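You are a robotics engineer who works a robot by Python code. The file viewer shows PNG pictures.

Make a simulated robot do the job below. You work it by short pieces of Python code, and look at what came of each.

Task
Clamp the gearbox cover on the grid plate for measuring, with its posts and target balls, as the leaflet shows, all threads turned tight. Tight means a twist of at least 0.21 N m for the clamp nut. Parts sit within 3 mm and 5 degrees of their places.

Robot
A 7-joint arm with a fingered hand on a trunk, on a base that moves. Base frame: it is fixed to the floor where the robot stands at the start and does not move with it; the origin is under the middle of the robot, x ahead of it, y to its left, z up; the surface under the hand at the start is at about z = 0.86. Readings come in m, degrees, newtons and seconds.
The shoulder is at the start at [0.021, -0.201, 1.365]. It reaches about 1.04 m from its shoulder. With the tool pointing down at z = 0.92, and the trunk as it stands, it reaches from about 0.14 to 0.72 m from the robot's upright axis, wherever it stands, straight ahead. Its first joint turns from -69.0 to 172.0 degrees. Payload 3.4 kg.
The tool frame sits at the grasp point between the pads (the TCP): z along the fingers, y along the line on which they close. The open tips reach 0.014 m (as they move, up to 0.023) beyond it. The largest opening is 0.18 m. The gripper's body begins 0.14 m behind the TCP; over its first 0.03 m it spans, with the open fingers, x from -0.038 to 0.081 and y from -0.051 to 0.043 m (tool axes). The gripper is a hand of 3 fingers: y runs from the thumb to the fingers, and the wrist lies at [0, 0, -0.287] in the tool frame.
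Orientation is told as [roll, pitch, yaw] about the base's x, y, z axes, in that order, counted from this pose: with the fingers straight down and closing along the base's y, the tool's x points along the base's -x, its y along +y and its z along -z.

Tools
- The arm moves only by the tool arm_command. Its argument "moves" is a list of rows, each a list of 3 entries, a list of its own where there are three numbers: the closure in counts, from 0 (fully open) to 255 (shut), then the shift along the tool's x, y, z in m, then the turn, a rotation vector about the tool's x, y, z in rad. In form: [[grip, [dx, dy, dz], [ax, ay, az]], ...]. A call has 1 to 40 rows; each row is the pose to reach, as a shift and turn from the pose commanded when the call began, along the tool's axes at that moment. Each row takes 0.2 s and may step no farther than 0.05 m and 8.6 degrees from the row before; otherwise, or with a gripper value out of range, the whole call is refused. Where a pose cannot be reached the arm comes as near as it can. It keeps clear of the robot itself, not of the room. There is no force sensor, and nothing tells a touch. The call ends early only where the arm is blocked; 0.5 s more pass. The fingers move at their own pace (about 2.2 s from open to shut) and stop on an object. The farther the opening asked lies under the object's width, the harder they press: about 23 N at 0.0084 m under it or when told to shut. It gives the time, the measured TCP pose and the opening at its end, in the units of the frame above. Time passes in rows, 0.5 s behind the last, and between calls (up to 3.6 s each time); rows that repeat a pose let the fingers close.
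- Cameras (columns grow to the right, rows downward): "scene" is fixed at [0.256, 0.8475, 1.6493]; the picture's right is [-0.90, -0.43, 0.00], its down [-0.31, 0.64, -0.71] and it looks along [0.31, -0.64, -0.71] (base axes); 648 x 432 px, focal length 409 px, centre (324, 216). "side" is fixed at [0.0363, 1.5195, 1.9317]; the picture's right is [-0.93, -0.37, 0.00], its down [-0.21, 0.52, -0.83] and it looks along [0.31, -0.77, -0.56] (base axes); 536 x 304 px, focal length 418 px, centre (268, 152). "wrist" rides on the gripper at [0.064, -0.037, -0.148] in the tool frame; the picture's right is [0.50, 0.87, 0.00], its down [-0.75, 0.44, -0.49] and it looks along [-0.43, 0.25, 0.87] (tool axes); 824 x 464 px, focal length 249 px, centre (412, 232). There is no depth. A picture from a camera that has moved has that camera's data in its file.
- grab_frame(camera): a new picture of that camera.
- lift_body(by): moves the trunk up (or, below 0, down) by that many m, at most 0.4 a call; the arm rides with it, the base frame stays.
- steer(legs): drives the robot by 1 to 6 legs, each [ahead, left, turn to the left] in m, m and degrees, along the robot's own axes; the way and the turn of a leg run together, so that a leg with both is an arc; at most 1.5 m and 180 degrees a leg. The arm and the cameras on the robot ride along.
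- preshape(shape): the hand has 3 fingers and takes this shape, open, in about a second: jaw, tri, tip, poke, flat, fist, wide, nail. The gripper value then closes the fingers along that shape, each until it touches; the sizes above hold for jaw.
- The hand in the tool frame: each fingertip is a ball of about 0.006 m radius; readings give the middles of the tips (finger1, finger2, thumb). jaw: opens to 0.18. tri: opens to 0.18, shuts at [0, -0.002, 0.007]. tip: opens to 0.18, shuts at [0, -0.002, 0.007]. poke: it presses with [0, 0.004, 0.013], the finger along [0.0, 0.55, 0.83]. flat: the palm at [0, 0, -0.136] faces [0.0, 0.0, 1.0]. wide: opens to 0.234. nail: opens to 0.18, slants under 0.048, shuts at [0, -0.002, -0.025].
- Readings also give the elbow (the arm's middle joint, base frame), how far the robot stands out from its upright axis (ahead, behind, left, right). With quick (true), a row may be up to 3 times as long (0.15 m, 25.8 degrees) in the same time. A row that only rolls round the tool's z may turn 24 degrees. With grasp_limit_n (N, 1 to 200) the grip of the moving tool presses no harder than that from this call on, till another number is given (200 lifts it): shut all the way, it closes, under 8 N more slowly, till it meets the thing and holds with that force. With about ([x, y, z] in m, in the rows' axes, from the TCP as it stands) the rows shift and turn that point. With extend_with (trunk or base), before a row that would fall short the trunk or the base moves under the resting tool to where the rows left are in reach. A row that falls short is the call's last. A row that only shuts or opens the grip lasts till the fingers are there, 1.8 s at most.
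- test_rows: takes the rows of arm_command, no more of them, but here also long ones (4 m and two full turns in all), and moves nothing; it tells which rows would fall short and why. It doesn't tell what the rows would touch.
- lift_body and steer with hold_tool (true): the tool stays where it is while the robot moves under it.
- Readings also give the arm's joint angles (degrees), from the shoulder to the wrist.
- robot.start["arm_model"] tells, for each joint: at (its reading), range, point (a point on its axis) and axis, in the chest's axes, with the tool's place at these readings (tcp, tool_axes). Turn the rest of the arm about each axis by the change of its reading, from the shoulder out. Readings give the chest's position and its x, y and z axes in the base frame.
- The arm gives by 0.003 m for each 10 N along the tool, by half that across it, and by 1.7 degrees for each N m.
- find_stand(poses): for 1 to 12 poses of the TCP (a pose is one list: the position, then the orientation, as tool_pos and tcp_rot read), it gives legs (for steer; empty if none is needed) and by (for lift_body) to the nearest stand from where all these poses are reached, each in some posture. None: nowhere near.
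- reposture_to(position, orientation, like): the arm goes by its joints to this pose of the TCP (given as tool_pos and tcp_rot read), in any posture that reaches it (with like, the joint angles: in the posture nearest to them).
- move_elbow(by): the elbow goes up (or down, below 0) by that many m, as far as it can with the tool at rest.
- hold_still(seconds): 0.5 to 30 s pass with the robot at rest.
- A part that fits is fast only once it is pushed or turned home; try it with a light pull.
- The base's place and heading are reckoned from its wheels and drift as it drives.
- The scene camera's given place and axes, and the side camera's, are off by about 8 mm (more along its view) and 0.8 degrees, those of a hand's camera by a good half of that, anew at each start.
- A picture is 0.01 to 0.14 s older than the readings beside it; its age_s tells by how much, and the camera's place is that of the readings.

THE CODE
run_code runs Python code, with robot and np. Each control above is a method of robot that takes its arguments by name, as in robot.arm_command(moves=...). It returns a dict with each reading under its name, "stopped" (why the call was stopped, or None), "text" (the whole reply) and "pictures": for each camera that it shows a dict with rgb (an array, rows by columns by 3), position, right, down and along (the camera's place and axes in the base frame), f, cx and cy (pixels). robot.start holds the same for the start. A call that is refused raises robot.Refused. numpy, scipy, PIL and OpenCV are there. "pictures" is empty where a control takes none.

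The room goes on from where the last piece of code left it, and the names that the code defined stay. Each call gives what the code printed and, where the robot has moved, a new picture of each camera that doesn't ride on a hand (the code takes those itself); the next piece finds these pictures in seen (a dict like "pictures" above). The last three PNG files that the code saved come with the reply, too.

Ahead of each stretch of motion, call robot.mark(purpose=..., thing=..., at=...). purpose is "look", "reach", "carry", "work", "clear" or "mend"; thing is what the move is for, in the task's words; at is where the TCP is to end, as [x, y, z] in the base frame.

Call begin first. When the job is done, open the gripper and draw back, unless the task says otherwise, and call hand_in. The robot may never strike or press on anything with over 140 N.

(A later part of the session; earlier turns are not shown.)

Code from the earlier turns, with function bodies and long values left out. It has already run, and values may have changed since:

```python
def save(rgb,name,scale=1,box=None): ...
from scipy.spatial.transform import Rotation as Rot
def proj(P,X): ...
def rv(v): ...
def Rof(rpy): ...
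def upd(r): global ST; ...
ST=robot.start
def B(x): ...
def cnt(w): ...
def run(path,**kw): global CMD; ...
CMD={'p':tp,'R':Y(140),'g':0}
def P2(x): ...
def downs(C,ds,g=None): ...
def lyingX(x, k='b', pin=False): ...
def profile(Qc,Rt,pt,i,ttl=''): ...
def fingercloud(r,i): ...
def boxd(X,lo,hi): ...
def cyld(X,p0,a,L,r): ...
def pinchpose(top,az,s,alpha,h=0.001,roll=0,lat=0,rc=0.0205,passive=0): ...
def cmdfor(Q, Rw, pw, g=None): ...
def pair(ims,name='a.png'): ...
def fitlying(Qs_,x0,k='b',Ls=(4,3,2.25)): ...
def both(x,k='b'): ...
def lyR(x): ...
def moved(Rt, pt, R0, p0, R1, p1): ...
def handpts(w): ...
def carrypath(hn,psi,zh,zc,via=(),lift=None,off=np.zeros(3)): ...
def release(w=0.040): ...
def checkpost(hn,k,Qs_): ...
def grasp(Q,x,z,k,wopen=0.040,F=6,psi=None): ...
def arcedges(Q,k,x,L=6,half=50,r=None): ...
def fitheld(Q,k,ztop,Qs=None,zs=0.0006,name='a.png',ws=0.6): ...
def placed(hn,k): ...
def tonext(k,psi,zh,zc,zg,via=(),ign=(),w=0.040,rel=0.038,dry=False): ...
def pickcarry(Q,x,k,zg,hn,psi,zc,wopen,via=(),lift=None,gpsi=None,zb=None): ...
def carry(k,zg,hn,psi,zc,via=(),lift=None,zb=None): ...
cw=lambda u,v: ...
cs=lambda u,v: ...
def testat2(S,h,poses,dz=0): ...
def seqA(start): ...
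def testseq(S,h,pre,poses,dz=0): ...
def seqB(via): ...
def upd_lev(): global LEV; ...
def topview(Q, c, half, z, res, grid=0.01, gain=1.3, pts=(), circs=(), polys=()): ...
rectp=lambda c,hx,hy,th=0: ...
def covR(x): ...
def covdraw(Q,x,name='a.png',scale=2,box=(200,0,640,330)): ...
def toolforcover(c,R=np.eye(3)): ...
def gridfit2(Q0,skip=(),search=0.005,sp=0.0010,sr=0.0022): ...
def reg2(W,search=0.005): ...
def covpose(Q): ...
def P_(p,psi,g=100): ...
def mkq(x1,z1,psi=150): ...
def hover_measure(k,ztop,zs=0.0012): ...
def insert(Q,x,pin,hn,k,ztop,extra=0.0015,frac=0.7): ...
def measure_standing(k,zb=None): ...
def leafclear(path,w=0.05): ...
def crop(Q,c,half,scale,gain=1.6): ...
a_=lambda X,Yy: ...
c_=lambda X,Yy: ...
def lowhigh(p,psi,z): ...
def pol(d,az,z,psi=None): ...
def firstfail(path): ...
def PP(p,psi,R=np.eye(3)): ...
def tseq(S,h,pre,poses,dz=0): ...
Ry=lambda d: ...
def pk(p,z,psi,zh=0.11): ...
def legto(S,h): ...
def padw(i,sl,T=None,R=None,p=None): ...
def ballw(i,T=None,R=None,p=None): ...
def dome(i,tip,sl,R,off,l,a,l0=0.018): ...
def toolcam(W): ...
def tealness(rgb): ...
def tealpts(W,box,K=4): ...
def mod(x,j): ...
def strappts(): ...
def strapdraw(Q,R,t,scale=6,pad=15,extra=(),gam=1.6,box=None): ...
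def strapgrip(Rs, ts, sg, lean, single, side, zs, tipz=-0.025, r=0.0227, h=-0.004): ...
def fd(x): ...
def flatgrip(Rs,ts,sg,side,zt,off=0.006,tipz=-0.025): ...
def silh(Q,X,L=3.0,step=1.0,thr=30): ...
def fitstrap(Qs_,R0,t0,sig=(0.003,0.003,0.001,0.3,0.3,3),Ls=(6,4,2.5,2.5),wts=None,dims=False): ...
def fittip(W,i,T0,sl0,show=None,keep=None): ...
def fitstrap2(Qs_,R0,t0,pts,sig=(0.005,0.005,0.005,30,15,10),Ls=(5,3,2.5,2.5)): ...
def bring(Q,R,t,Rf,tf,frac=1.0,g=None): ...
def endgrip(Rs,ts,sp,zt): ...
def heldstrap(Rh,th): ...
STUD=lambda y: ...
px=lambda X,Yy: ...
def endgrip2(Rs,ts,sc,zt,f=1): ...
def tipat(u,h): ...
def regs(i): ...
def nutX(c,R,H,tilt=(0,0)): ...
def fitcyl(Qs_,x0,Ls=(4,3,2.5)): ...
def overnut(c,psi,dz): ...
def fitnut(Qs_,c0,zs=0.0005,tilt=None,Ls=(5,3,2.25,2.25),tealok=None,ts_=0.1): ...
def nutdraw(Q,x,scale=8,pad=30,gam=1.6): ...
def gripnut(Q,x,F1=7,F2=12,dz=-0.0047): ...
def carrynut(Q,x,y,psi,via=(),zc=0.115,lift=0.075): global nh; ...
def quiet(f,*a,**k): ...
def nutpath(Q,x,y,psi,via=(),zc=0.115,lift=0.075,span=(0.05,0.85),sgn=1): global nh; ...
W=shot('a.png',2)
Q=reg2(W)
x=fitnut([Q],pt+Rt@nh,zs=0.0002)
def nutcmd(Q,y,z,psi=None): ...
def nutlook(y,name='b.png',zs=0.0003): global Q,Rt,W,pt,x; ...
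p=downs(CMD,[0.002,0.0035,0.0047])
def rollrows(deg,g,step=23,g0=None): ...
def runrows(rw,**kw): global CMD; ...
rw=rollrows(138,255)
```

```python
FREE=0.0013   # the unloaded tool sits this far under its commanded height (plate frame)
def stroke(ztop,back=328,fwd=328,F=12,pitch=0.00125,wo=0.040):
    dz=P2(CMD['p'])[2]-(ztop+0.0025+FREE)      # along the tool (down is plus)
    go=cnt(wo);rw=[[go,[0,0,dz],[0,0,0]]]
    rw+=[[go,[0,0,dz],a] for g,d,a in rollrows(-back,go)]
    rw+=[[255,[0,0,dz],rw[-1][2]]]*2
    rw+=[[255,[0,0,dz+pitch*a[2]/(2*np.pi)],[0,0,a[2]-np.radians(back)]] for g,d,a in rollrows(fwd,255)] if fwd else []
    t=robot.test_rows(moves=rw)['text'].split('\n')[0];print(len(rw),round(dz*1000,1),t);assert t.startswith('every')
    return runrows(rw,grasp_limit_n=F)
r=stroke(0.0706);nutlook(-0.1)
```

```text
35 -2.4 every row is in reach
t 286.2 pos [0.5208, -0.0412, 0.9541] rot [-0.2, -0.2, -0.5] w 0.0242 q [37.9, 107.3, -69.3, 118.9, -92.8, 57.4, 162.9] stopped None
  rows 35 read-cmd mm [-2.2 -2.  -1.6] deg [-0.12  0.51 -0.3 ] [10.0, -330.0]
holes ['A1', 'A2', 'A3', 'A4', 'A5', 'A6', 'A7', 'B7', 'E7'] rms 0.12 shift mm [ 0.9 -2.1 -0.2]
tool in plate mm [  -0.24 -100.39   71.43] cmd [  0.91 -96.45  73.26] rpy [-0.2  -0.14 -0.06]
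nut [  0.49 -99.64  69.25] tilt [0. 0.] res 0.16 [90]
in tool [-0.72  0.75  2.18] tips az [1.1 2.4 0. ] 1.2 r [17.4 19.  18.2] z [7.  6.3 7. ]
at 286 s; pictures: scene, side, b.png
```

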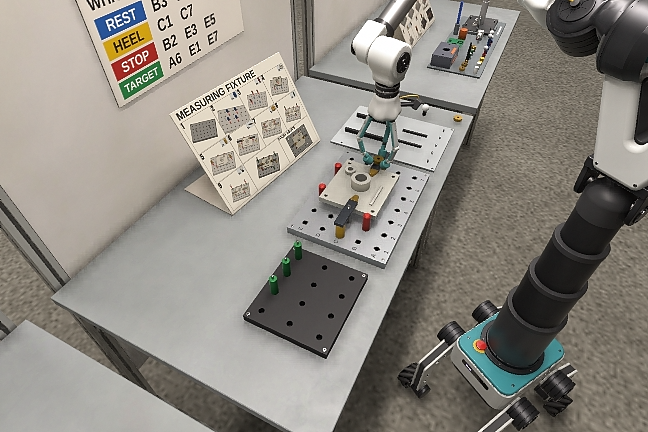

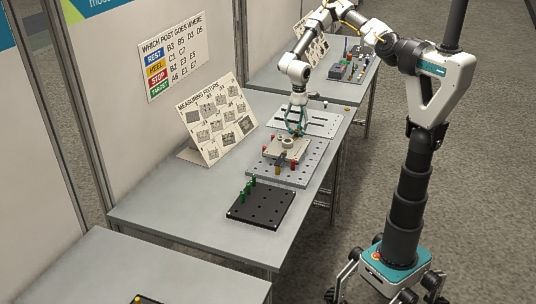

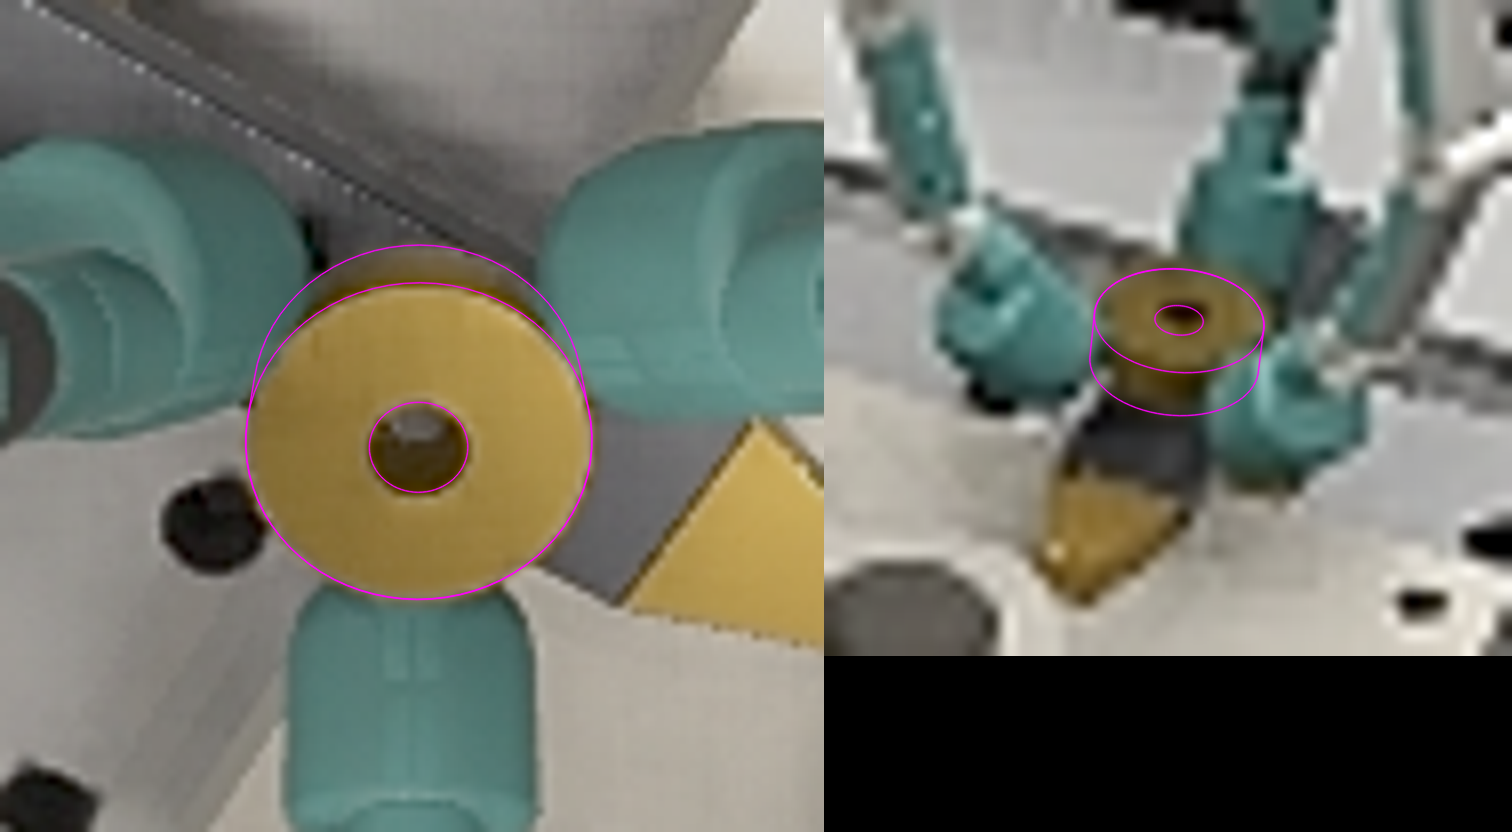

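```python
def twist(W,Q,x):
    g=W['rgb'].astype(float);g=g[...,1]-g[...,0];us=[]
    for v in range(243,253):
        row=g[v,395:440];m=row>0.5*np.percentile(row,75);i=np.where(m)[0];us.append(395+0.5+(i[0]+i[-1])/2)
    u0=proj(Q,x[:3])[0];d=np.mean(us)-u0
    return round(d,2)
print('twist px',twist(W,Q,x))
r=stroke(0.0693,fwd=200);nutlook(-0.1);print('twist px',twist(W,Q,x))
```

```text
twist px -1.32
29 0.2 every row is in reach
t 294.6 pos [0.5219, -0.0419, 0.953] rot [0.0, 0.2, 127.4] w 0.0265 q [36.2, 107.8, -67.8, 119.0, -92.2, 56.9, 34.8] stopped None
  rows 29 read-cmd mm [-1.1 -2.7 -1.9] deg [-0.08  0.58 -0.4 ] [130.0, -200.0]
holes ['A6', 'A7', 'D1', 'D7', 'E1', 'E7'] rms 0.1 shift mm [ 0.7 -1.6 -1. ]
tool in plate mm [  0.56 -99.77  70.3 ] cmd [  0.92 -96.45  72.41] rpy [  0.09   0.2  127.88]
nut [ -0.44 -99.74  68.29] tilt [ 0. -0.] res 0.12 [81]
in tool [-0.65  0.77  2.01] tips az [ 1.1 -0.3  0. ] 0.3 r [17.4 18.4 18.2] z [7.  7.5 7. ]
twist px 0.61
at 295 s; pictures: scene, side, b.png
```

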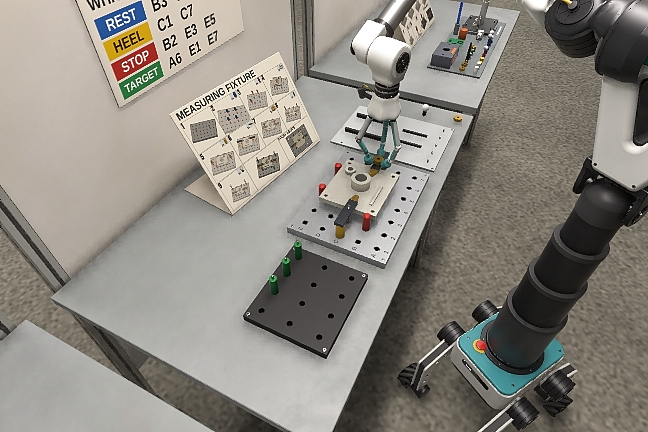

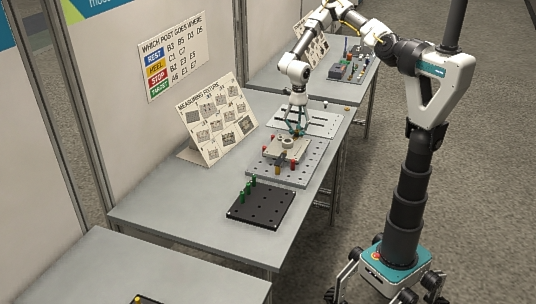

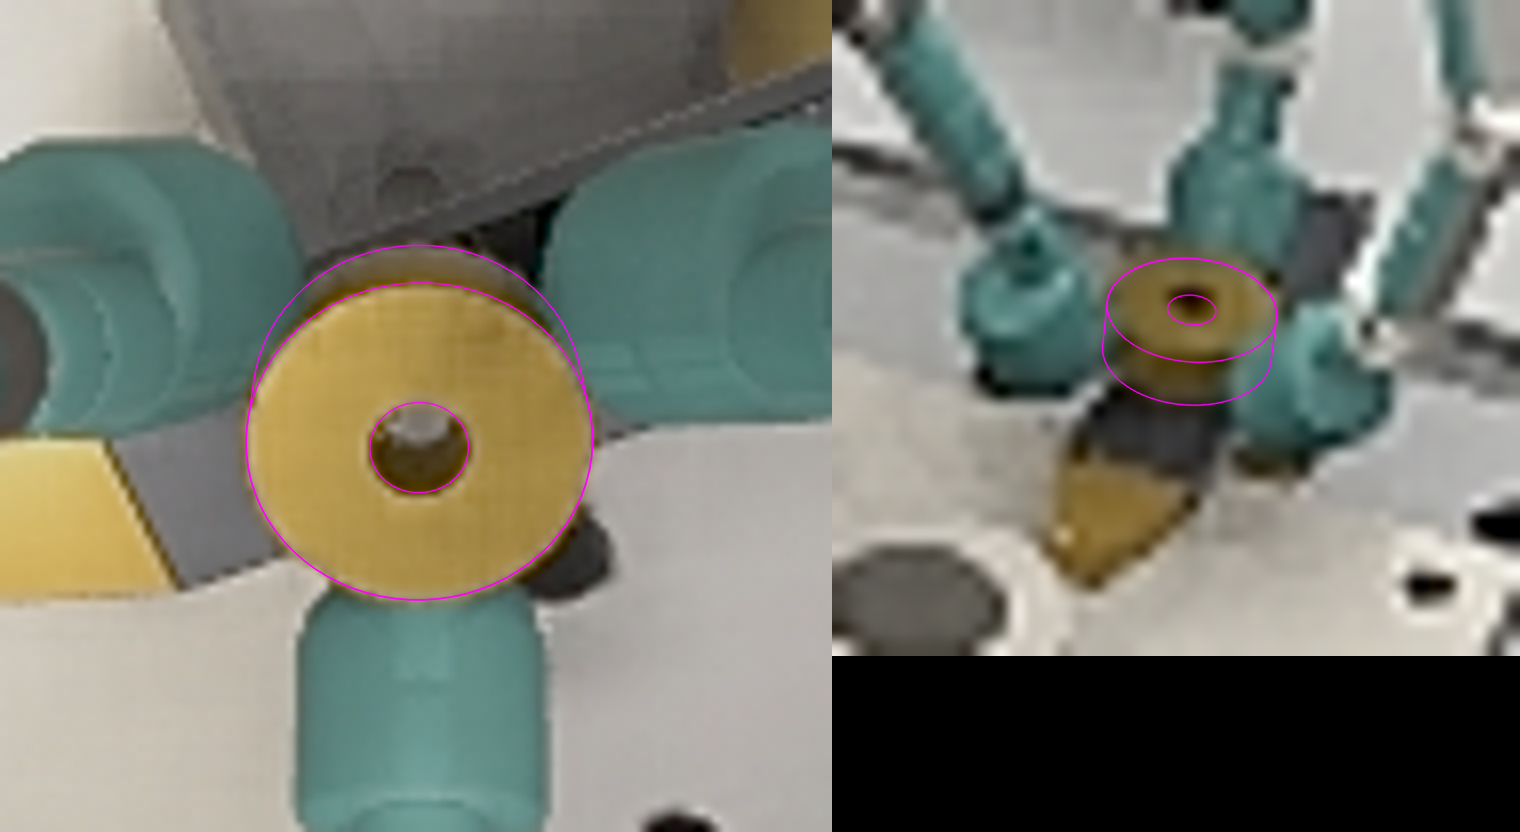

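```python
def turn(deg,F=None,pitch=0.00125,step=23):
    rw=[[255,[0,0,pitch*a[2]/(2*np.pi)],a] for g,d,a in rollrows(deg,255,step)]
    t=robot.test_rows(moves=rw)['text'].split('\n')[0];assert t.startswith('every'),t
    return runrows(rw,**({} if F is None else {'grasp_limit_n':F}))
r=turn(126);nutlook(-0.1);print('twist px',twist(W,Q,x))
```

```text
t 296.5 pos [0.5217, -0.0389, 0.9514] rot [-0.3, -0.1, 1.7] w 0.0265 q [37.4, 107.4, -68.7, 119.0, -92.7, 57.6, 160.9] stopped None
  rows 7 read-cmd mm [-1.3  0.3 -3. ] deg [-0.22  0.6  -0.1 ] [10.0, -330.0]
holes ['A1', 'A2', 'A3', 'A4', 'A5', 'A6', 'A7', 'B7', 'E1', 'E7'] rms 0.11 shift mm [ 0.7 -2.9  0.2]
tool in plate mm [  -0.31 -100.19   70.04] cmd [  0.93 -96.45  71.97] rpy [-0.31 -0.12  2.06]
nut [  0.45 -99.77  68.34] tilt [0. 0.] res 0.18 [97]
in tool [-0.77  0.4   1.7 ] tips az [ 1.2 -0.3  0. ] 0.3 r [17.5 18.4 18.2] z [6.  7.5 7. ]
twist px 0.16
at 296 s; pictures: scene, side, b.png
```

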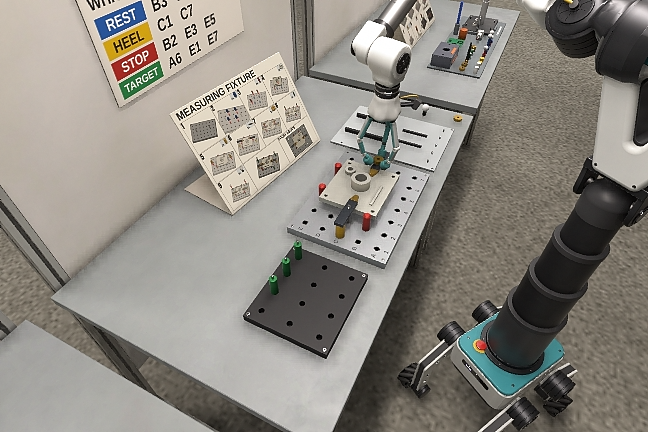

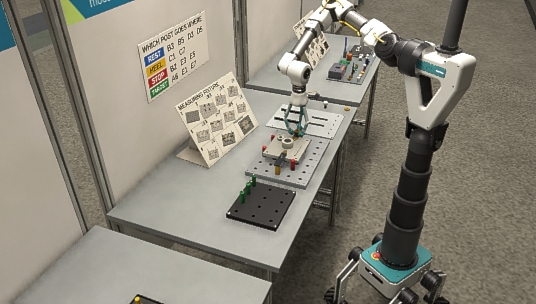

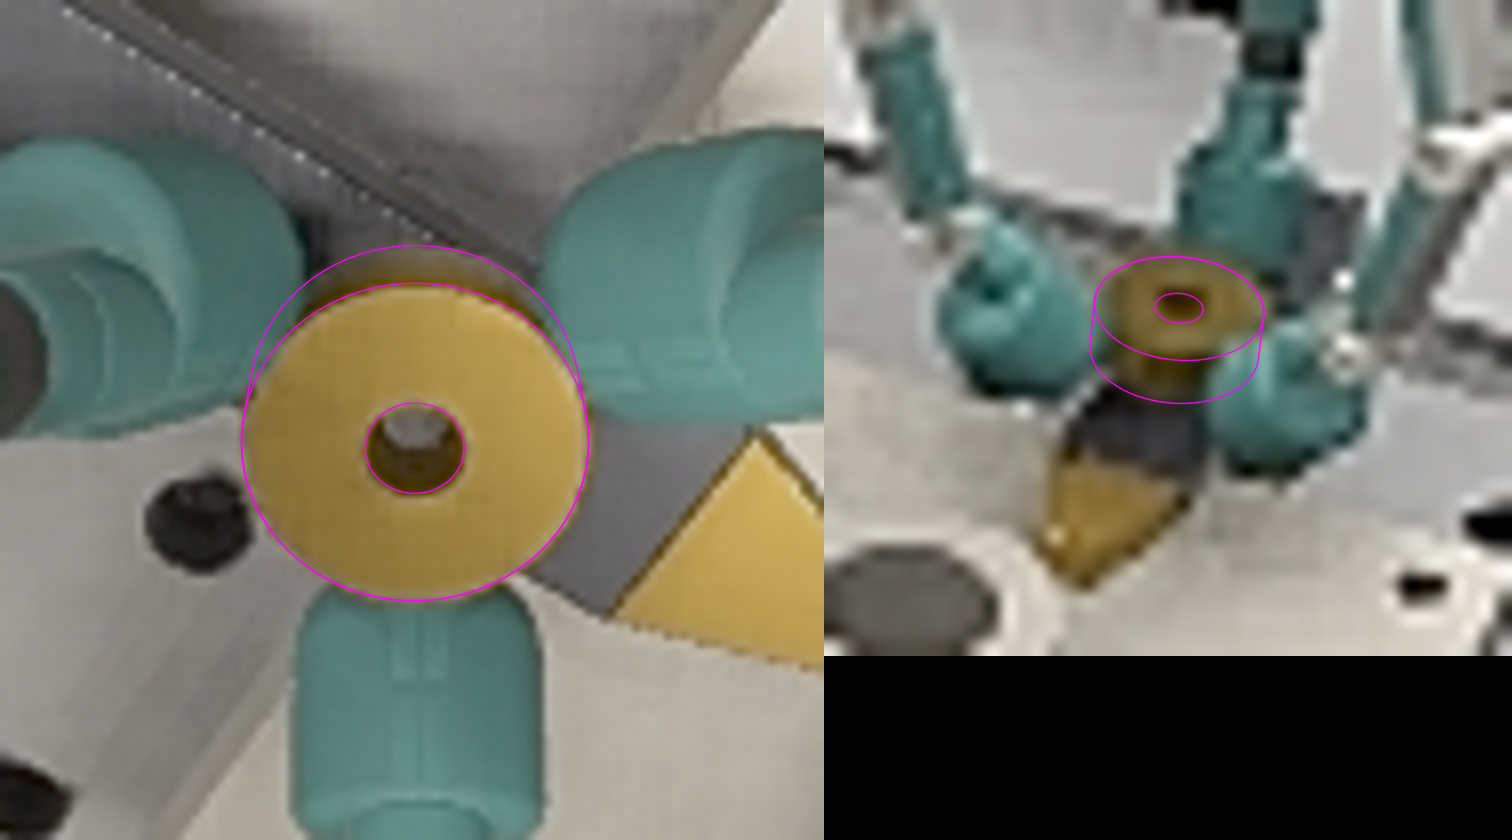

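```python
r=stroke(0.0682,back=326,fwd=115,F=16);nutlook(-0.1);print('twist px',twist(W,Q,x))
```

```text
25 -0.0 every row is in reach
t 304.1 pos [0.5232, -0.0403, 0.9506] rot [0.1, 0.1, -147.5] w 0.0268 q [36.6, 107.5, -68.4, 118.7, -92.4, 56.7, -50.4] stopped None
  rows 25 read-cmd mm [ 0.2 -1.1 -3.5] deg [ 0.05  0.57 -0.3 ] [220.0, -120.0]
holes ['A7', 'E7'] rms 0.03 shift mm [-1.4 -2.4  0.4]
tool in plate mm [ -0.14 -99.59  69.49] cmd [  0.93 -96.45  71.6 ] rpy [   0.18   -0.06 -146.99]
nut [   0.13 -100.38   67.66] tilt [-0. -0.] res 0.16 [112]
in tool [-0.2   0.8   1.83] tips az [ 1.4 -1.6  0. ] -0.1 r [18.  18.7 18.2] z [6.8 6.7 7. ]
twist px 1.23
at 304 s; pictures: scene, side, b.png
```

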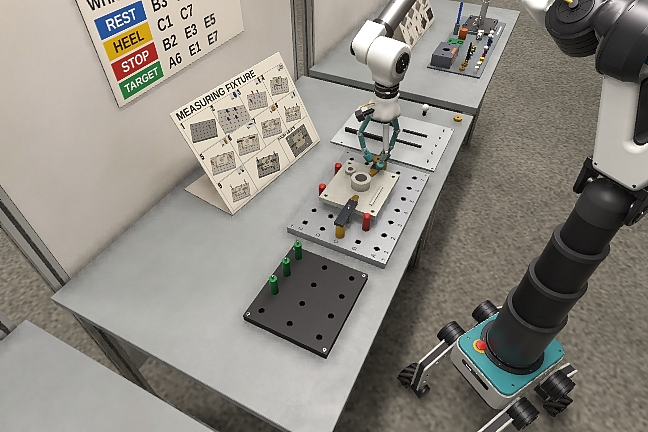

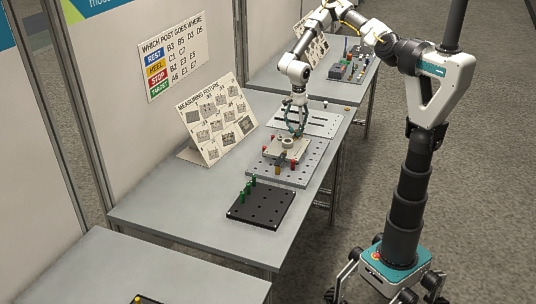

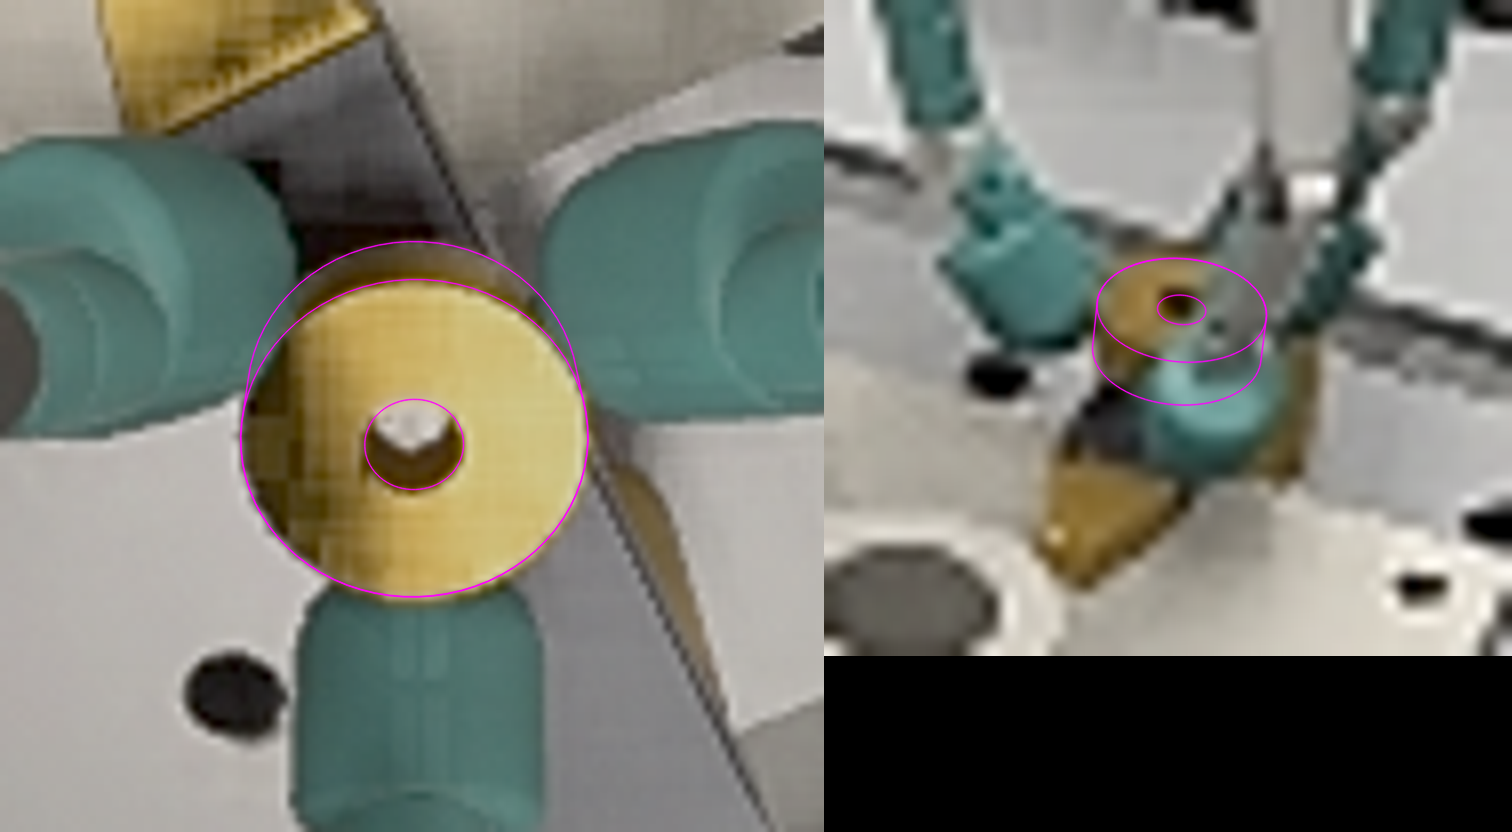

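```python
r=turn(92);nutlook(-0.1);print('twist px',twist(W,Q,x))
```

```text
t 305.6 pos [0.5219, -0.0397, 0.9512] rot [0.0, 0.2, 120.5] w 0.0262 q [36.5, 107.4, -68.3, 118.8, -92.4, 56.8, 41.7] stopped None
  rows 5 read-cmd mm [-1.1 -0.5 -2.5] deg [-0.09  0.6  -0.3 ] [130.0, -210.0]
holes ['A6', 'A7', 'D7', 'E1', 'E7'] rms 0.1 shift mm [ 0.6 -2.   0.6]
tool in plate mm [  0.25 -99.78  69.27] cmd [  0.94 -96.45  71.28] rpy [  0.11   0.17 120.94]
nut [ -0.41 -99.77  67.45] tilt [ 0. -0.] res 0.23 [90]
in tool [-0.35  0.56  1.82] tips az [ 0.2 -0.6  0. ] -0.2 r [17.1 18.2 18.2] z [6.3 6.6 7. ]
twist px 0.65
at 306 s; pictures: scene, side, b.png
```

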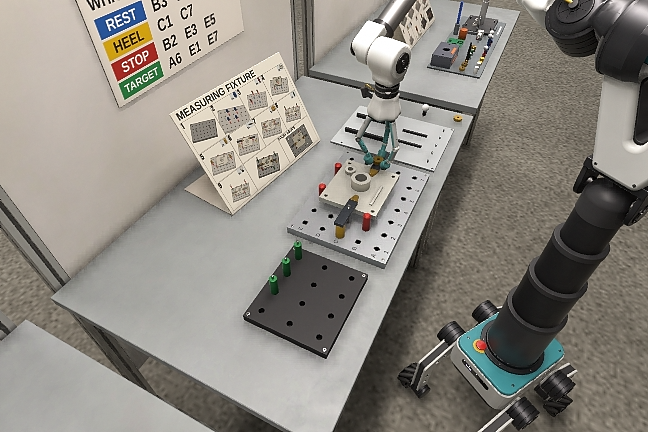

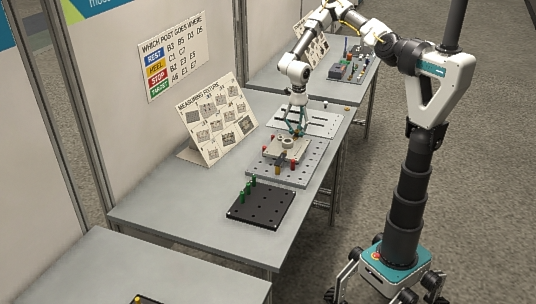

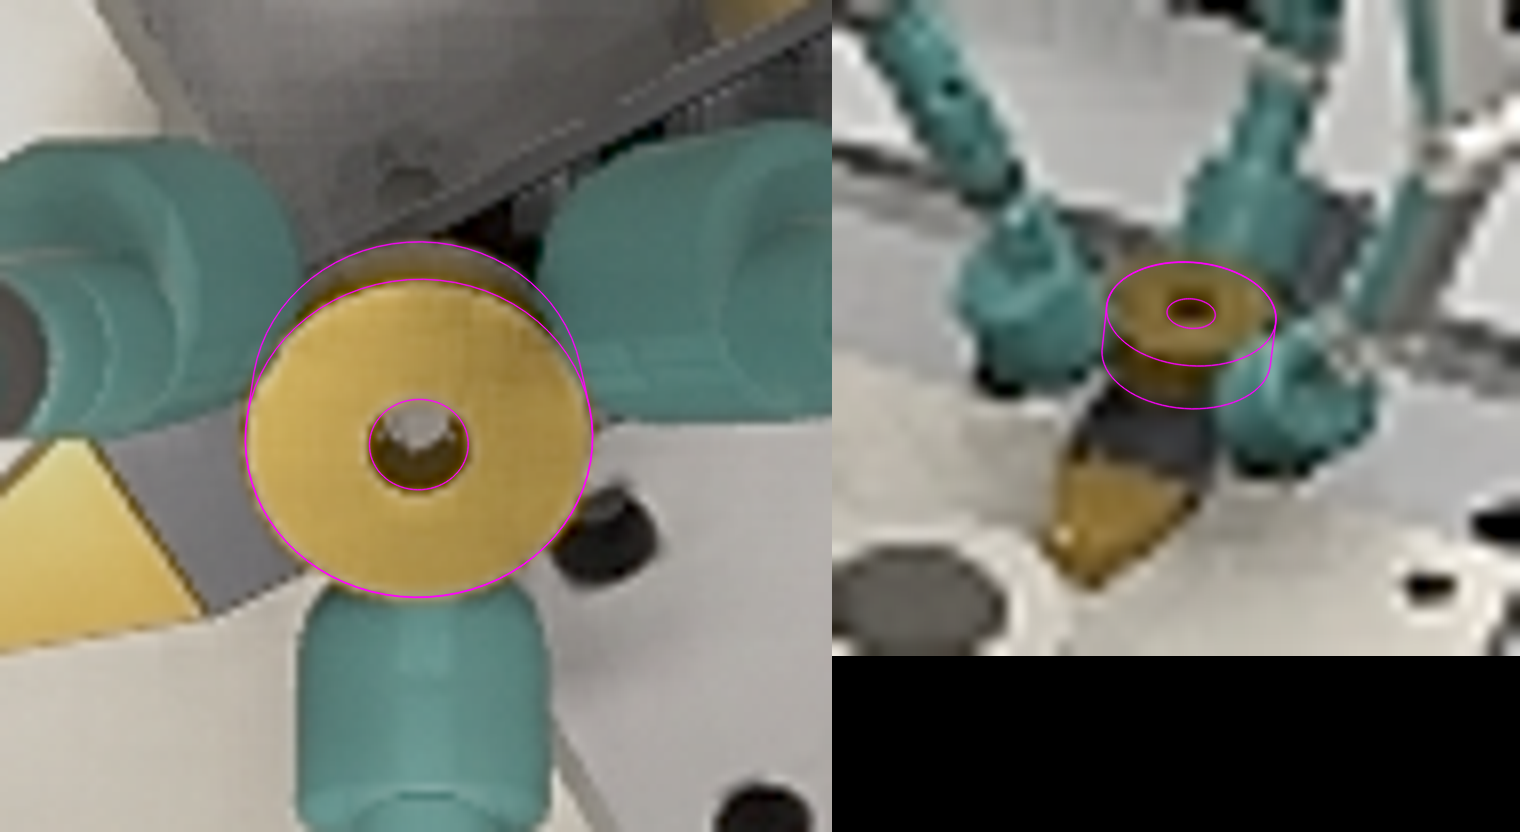

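```python
r=turn(115);nutlook(-0.1);print('twist px',twist(W,Q,x))
```

```text
t 307.3 pos [0.5205, -0.0405, 0.9514] rot [-0.3, 0.0, 5.5] w 0.0266 q [37.4, 107.5, -68.8, 118.8, -92.3, 57.3, 156.4] stopped None
  rows 6 read-cmd mm [-2.5 -1.3 -1.9] deg [-0.22  0.68 -0.3 ] [10.0, -320.0]
holes ['A1', 'A2', 'A3', 'A4', 'A5', 'A6', 'A7', 'B7', 'E1'] rms 0.13 shift mm [ 0.8 -2.1 -0.1]
tool in plate mm [ -0.13 -99.78  69.1 ] cmd [  0.94 -96.45  70.88] rpy [-0.22  0.13  6.1 ]
nut [  0.49 -99.66  67.04] tilt [0. 0.] res 0.17 [88]
in tool [-0.64  0.05  2.06] tips az [ 3.3 -0.6 -1.2] 0.5 r [16.4 18.2 18.6] z [5.2 6.6 7.4]
twist px -0.1
at 307 s; pictures: scene, side, b.png
```

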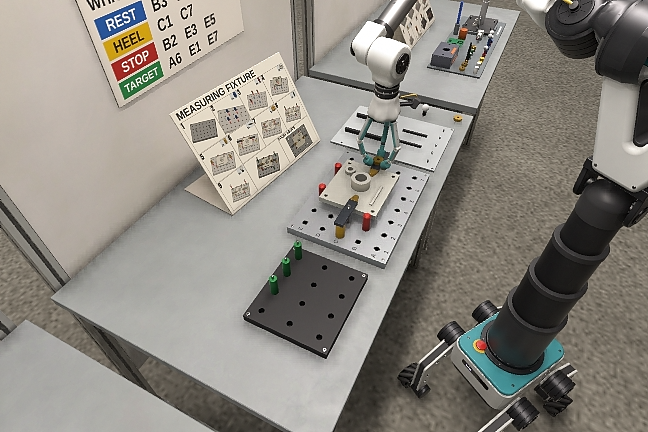

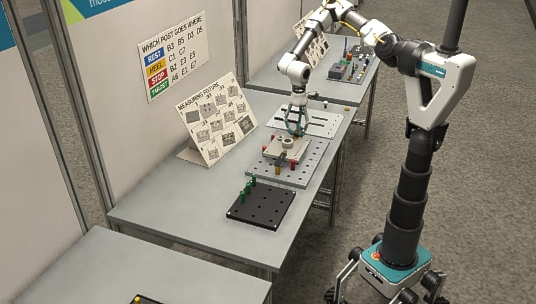

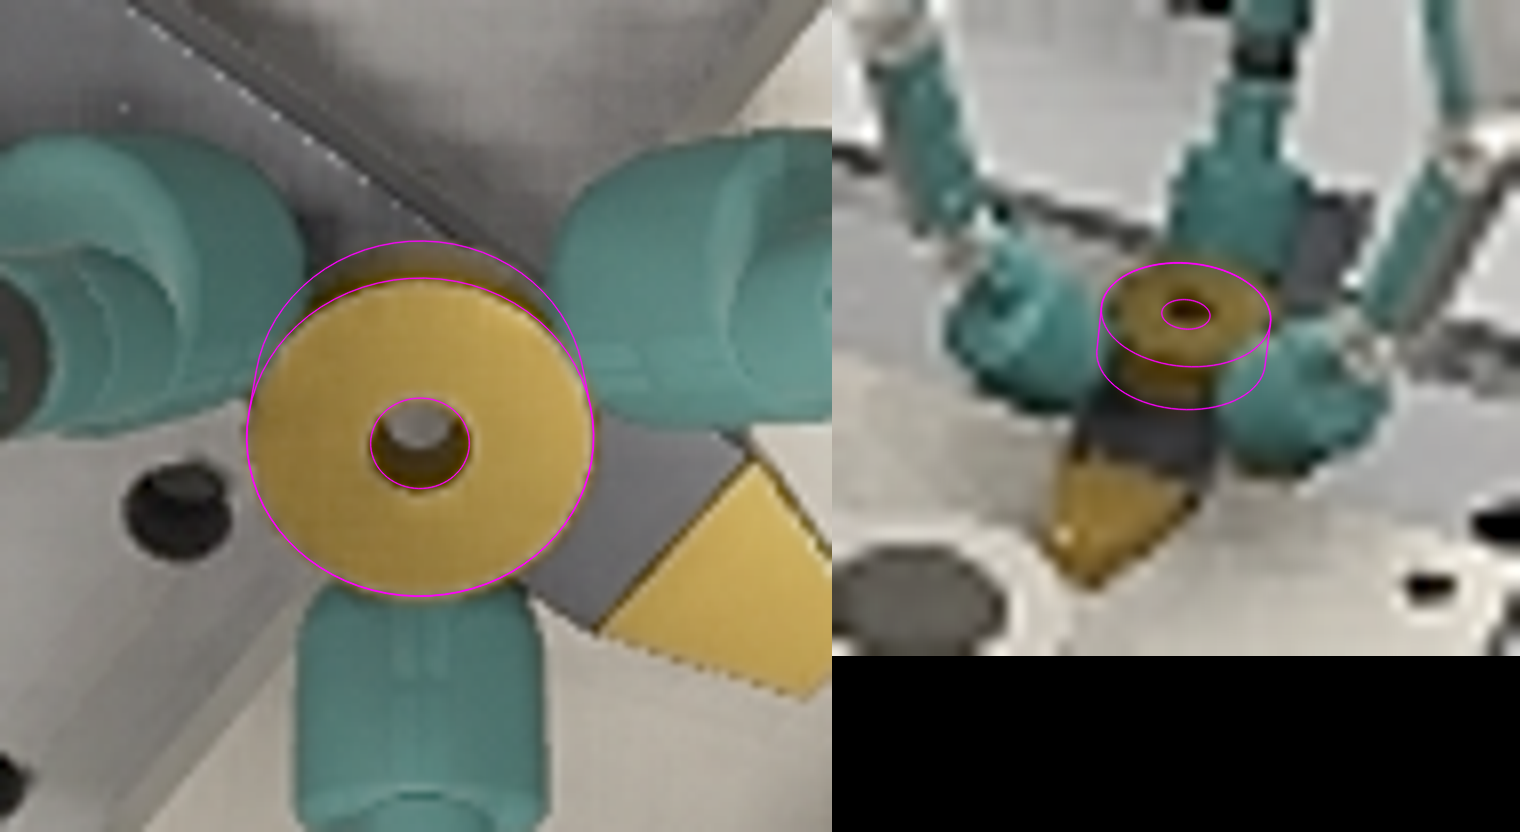

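```python
r=stroke(0.0671,back=276,fwd=115,F=18);nutlook(-0.1);print('twist px',twist(W,Q,x))
```

```text
22 -0.0 every row is in reach
t 314.9 pos [0.5226, -0.0384, 0.9509] rot [0.1, 0.0, 166.6] w 0.0259 q [36.7, 107.4, -68.4, 118.7, -92.3, 56.8, -4.6] stopped None
  rows 22 read-cmd mm [-0.4  0.8 -2.1] deg [-0.02  0.73 -0.2 ] [170.0, -160.0]
holes ['B1', 'B7', 'D7', 'E7'] rms 0.02 shift mm [-0.2 -2.3 -0.2]
tool in plate mm [ -0.11 -98.39  68.71] cmd [  0.95 -96.45  70.5 ] rpy [  0.23   0.03 167.07]
nut [ -0.57 -99.8   66.72] tilt [-0. -0.] res 0.13 [87]
in tool [-0.13  1.47  2.  ] tips az [ 0.2 -0.6  1.3] 0.3 r [18.9 18.2 17.6] z [6.9 6.6 5.8]
twist px -0.92
at 315 s; pictures: scene, side, b.png
```

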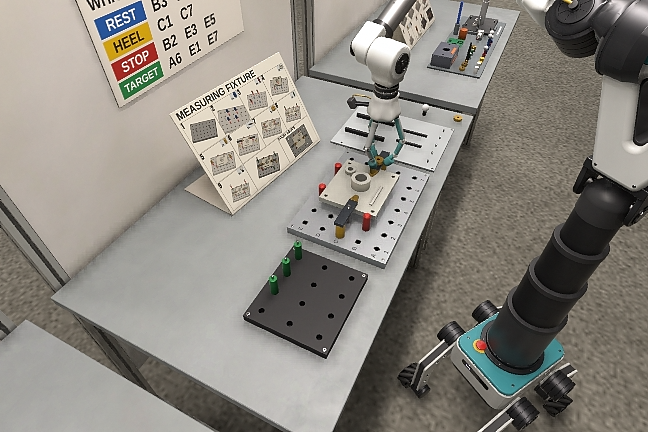

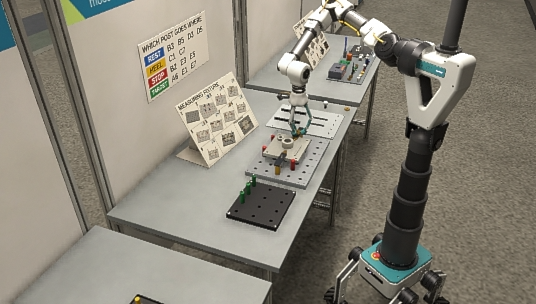

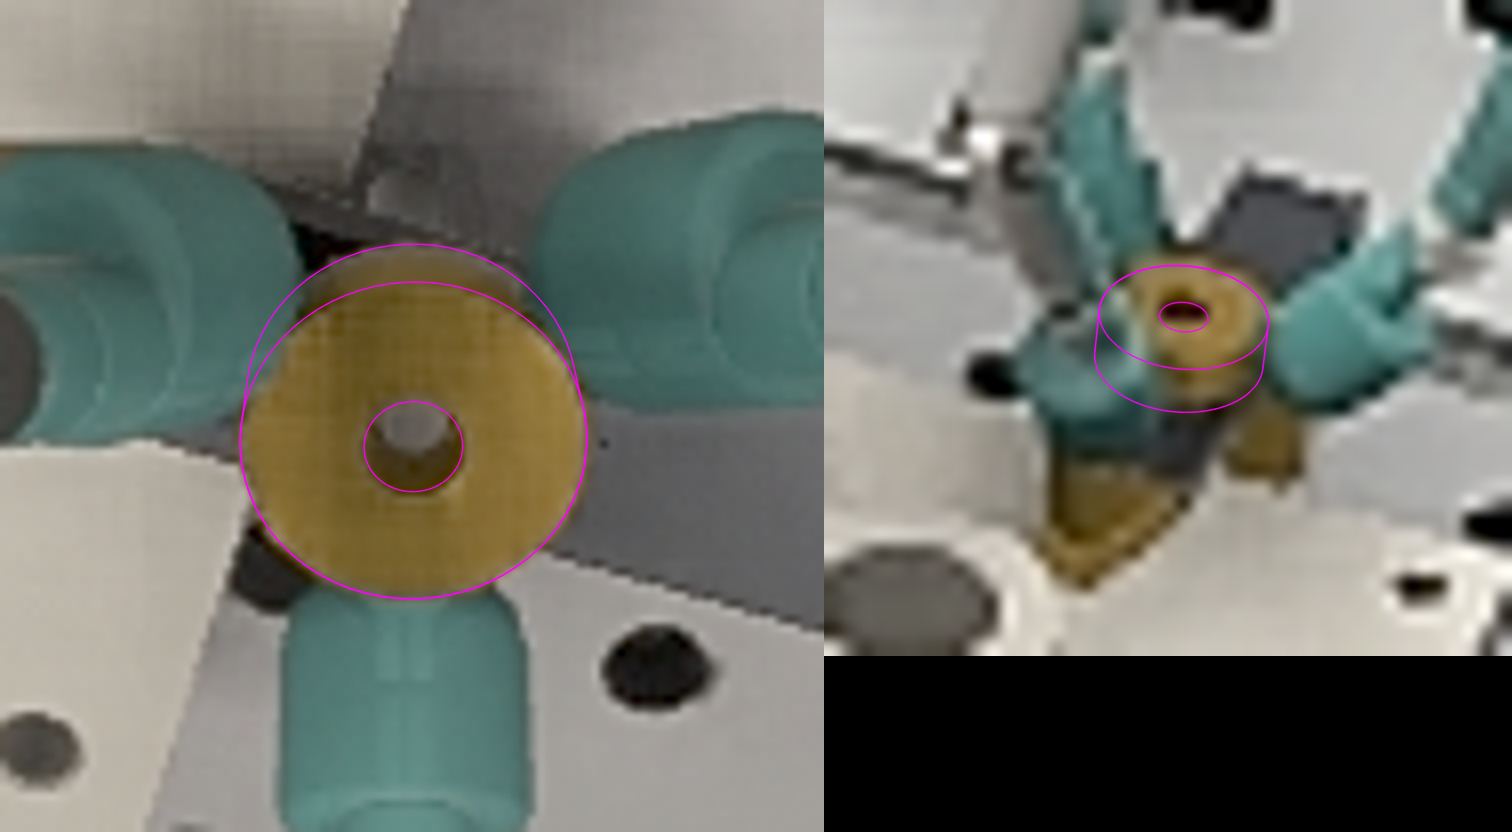

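```python
r=turn(80);nutlook(-0.1);print('twist px',twist(W,Q,x))
```

```text
t 316.4 pos [0.5229, -0.0389, 0.9505] rot [-0.2, 0.4, 86.8] w 0.0259 q [37.3, 107.0, -69.0, 118.7, -93.1, 57.2, 75.8] stopped None
  rows 5 read-cmd mm [-0.1  0.3 -2.2] deg [-0.33  0.53  0.  ] [90.0, -240.0]
holes ['A1', 'A6', 'B7', 'E7'] rms 0.09 shift mm [ 0.7 -2.5  0.1]
tool in plate mm [  1.09 -99.14  68.4 ] cmd [  0.95 -96.45  70.22] rpy [-0.17  0.36 87.19]
nut [  0.01 -99.67  65.86] tilt [-0.  0.] res 0.15 [27]
in tool [0.56 1.06 2.53] tips az [-6.7 -6.4  1.3] -3.9 r [18.2 19.  17.6] z [6.9 7.4 5.8]
twist px 0.95
at 316 s; pictures: scene, side, b.png
```

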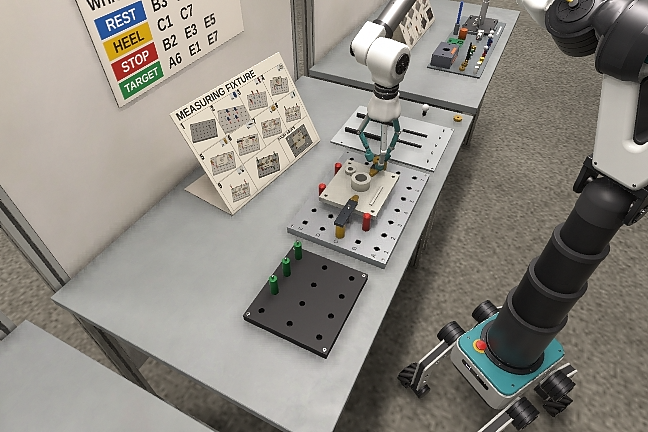

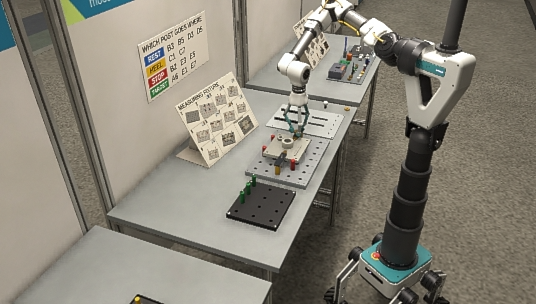

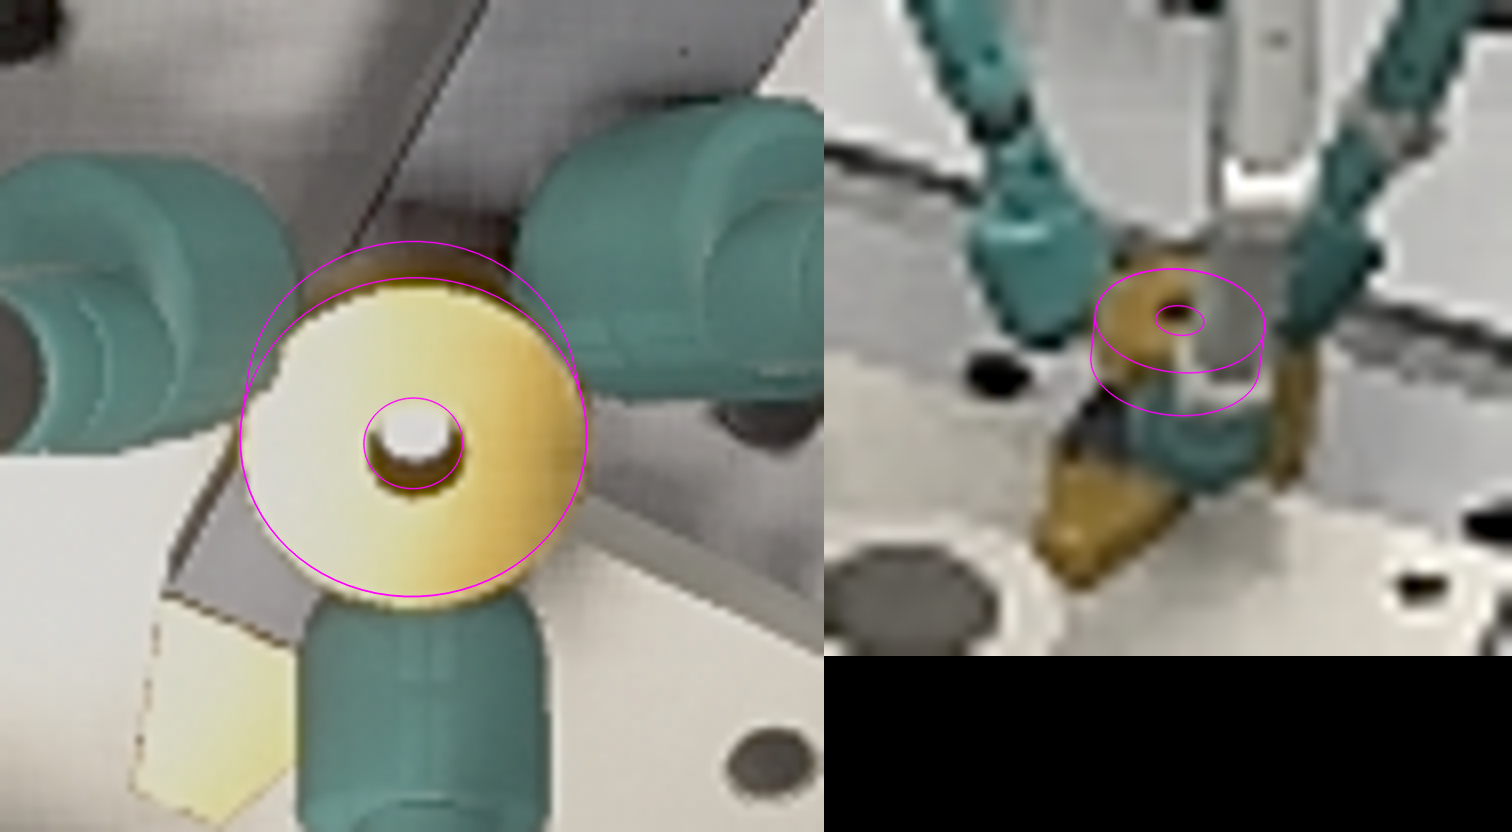

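```python
r=turn(35,step=14);nutlook(-0.1);print('twist px',twist(W,Q,x))
```

```text
t 317.8 pos [0.5194, -0.0432, 0.9507] rot [0.1, 0.1, 52.1] w 0.0268 q [36.7, 107.4, -68.9, 118.9, -92.6, 56.5, 110.1] stopped None
  rows 4 read-cmd mm [-3.6 -4.  -1.9] deg [0.06 0.85 0.3 ] [60.0, -280.0]
holes ['A1', 'A2', 'A3', 'A4', 'A6', 'A7', 'B7', 'D7', 'E7'] rms 0.11 shift mm [ 1.3 -1.5  0. ]
tool in plate mm [  -1.41 -102.26   68.22] cmd [  0.95 -96.45  70.1 ] rpy [ 0.01  0.08 52.59]
nut [  -0.31 -104.3    65.77] tilt [-0. -0.] res 0.79 [22]
in tool [ 0.95 -2.11  2.45] tips az [ 12.9 -12.4   1.3] 0.6 r [15.6 20.  17.6] z [5.6 6.3 5.8]
twist px 8.08
at 318 s; pictures: scene, side, b.png
```

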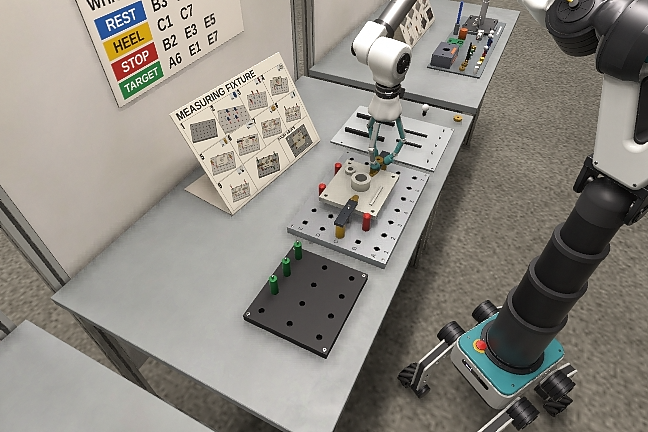

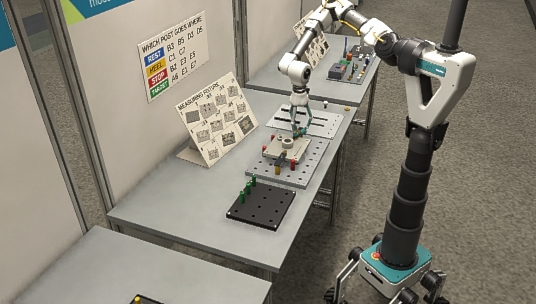

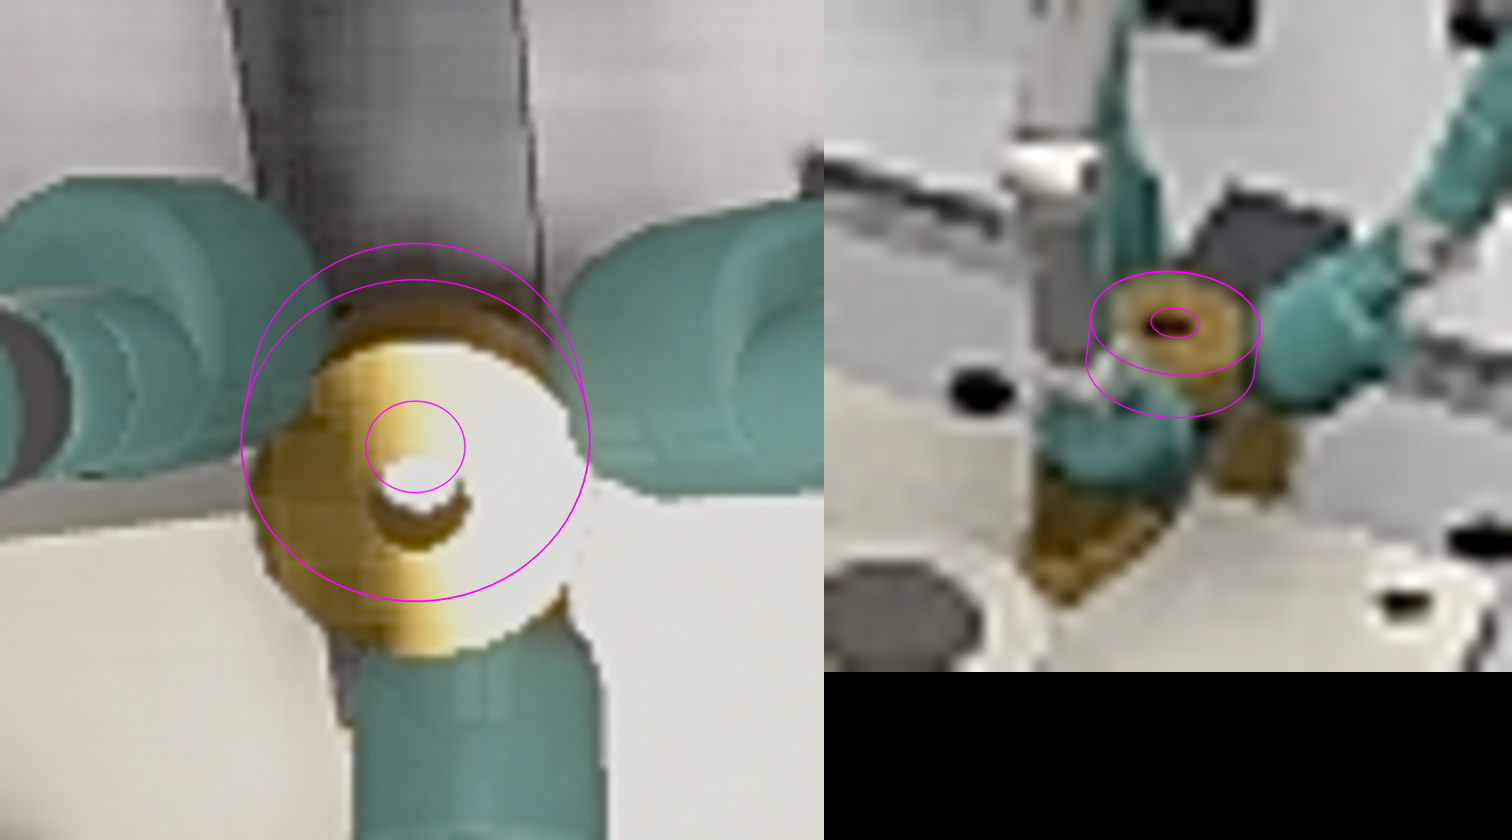

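```python
save(strapdraw(Q,rv([0,0,np.pi/2]),np.array([0,-0.1,0.0537]),6,25),'a.png');print(ST['fingertips'])
```

```text
[[0.0114, 0.0106, 0.0056], [-0.0148, 0.0135, 0.0063], [0.0004, -0.0176, 0.0058]]
at 318 s; pictures: a.png
```

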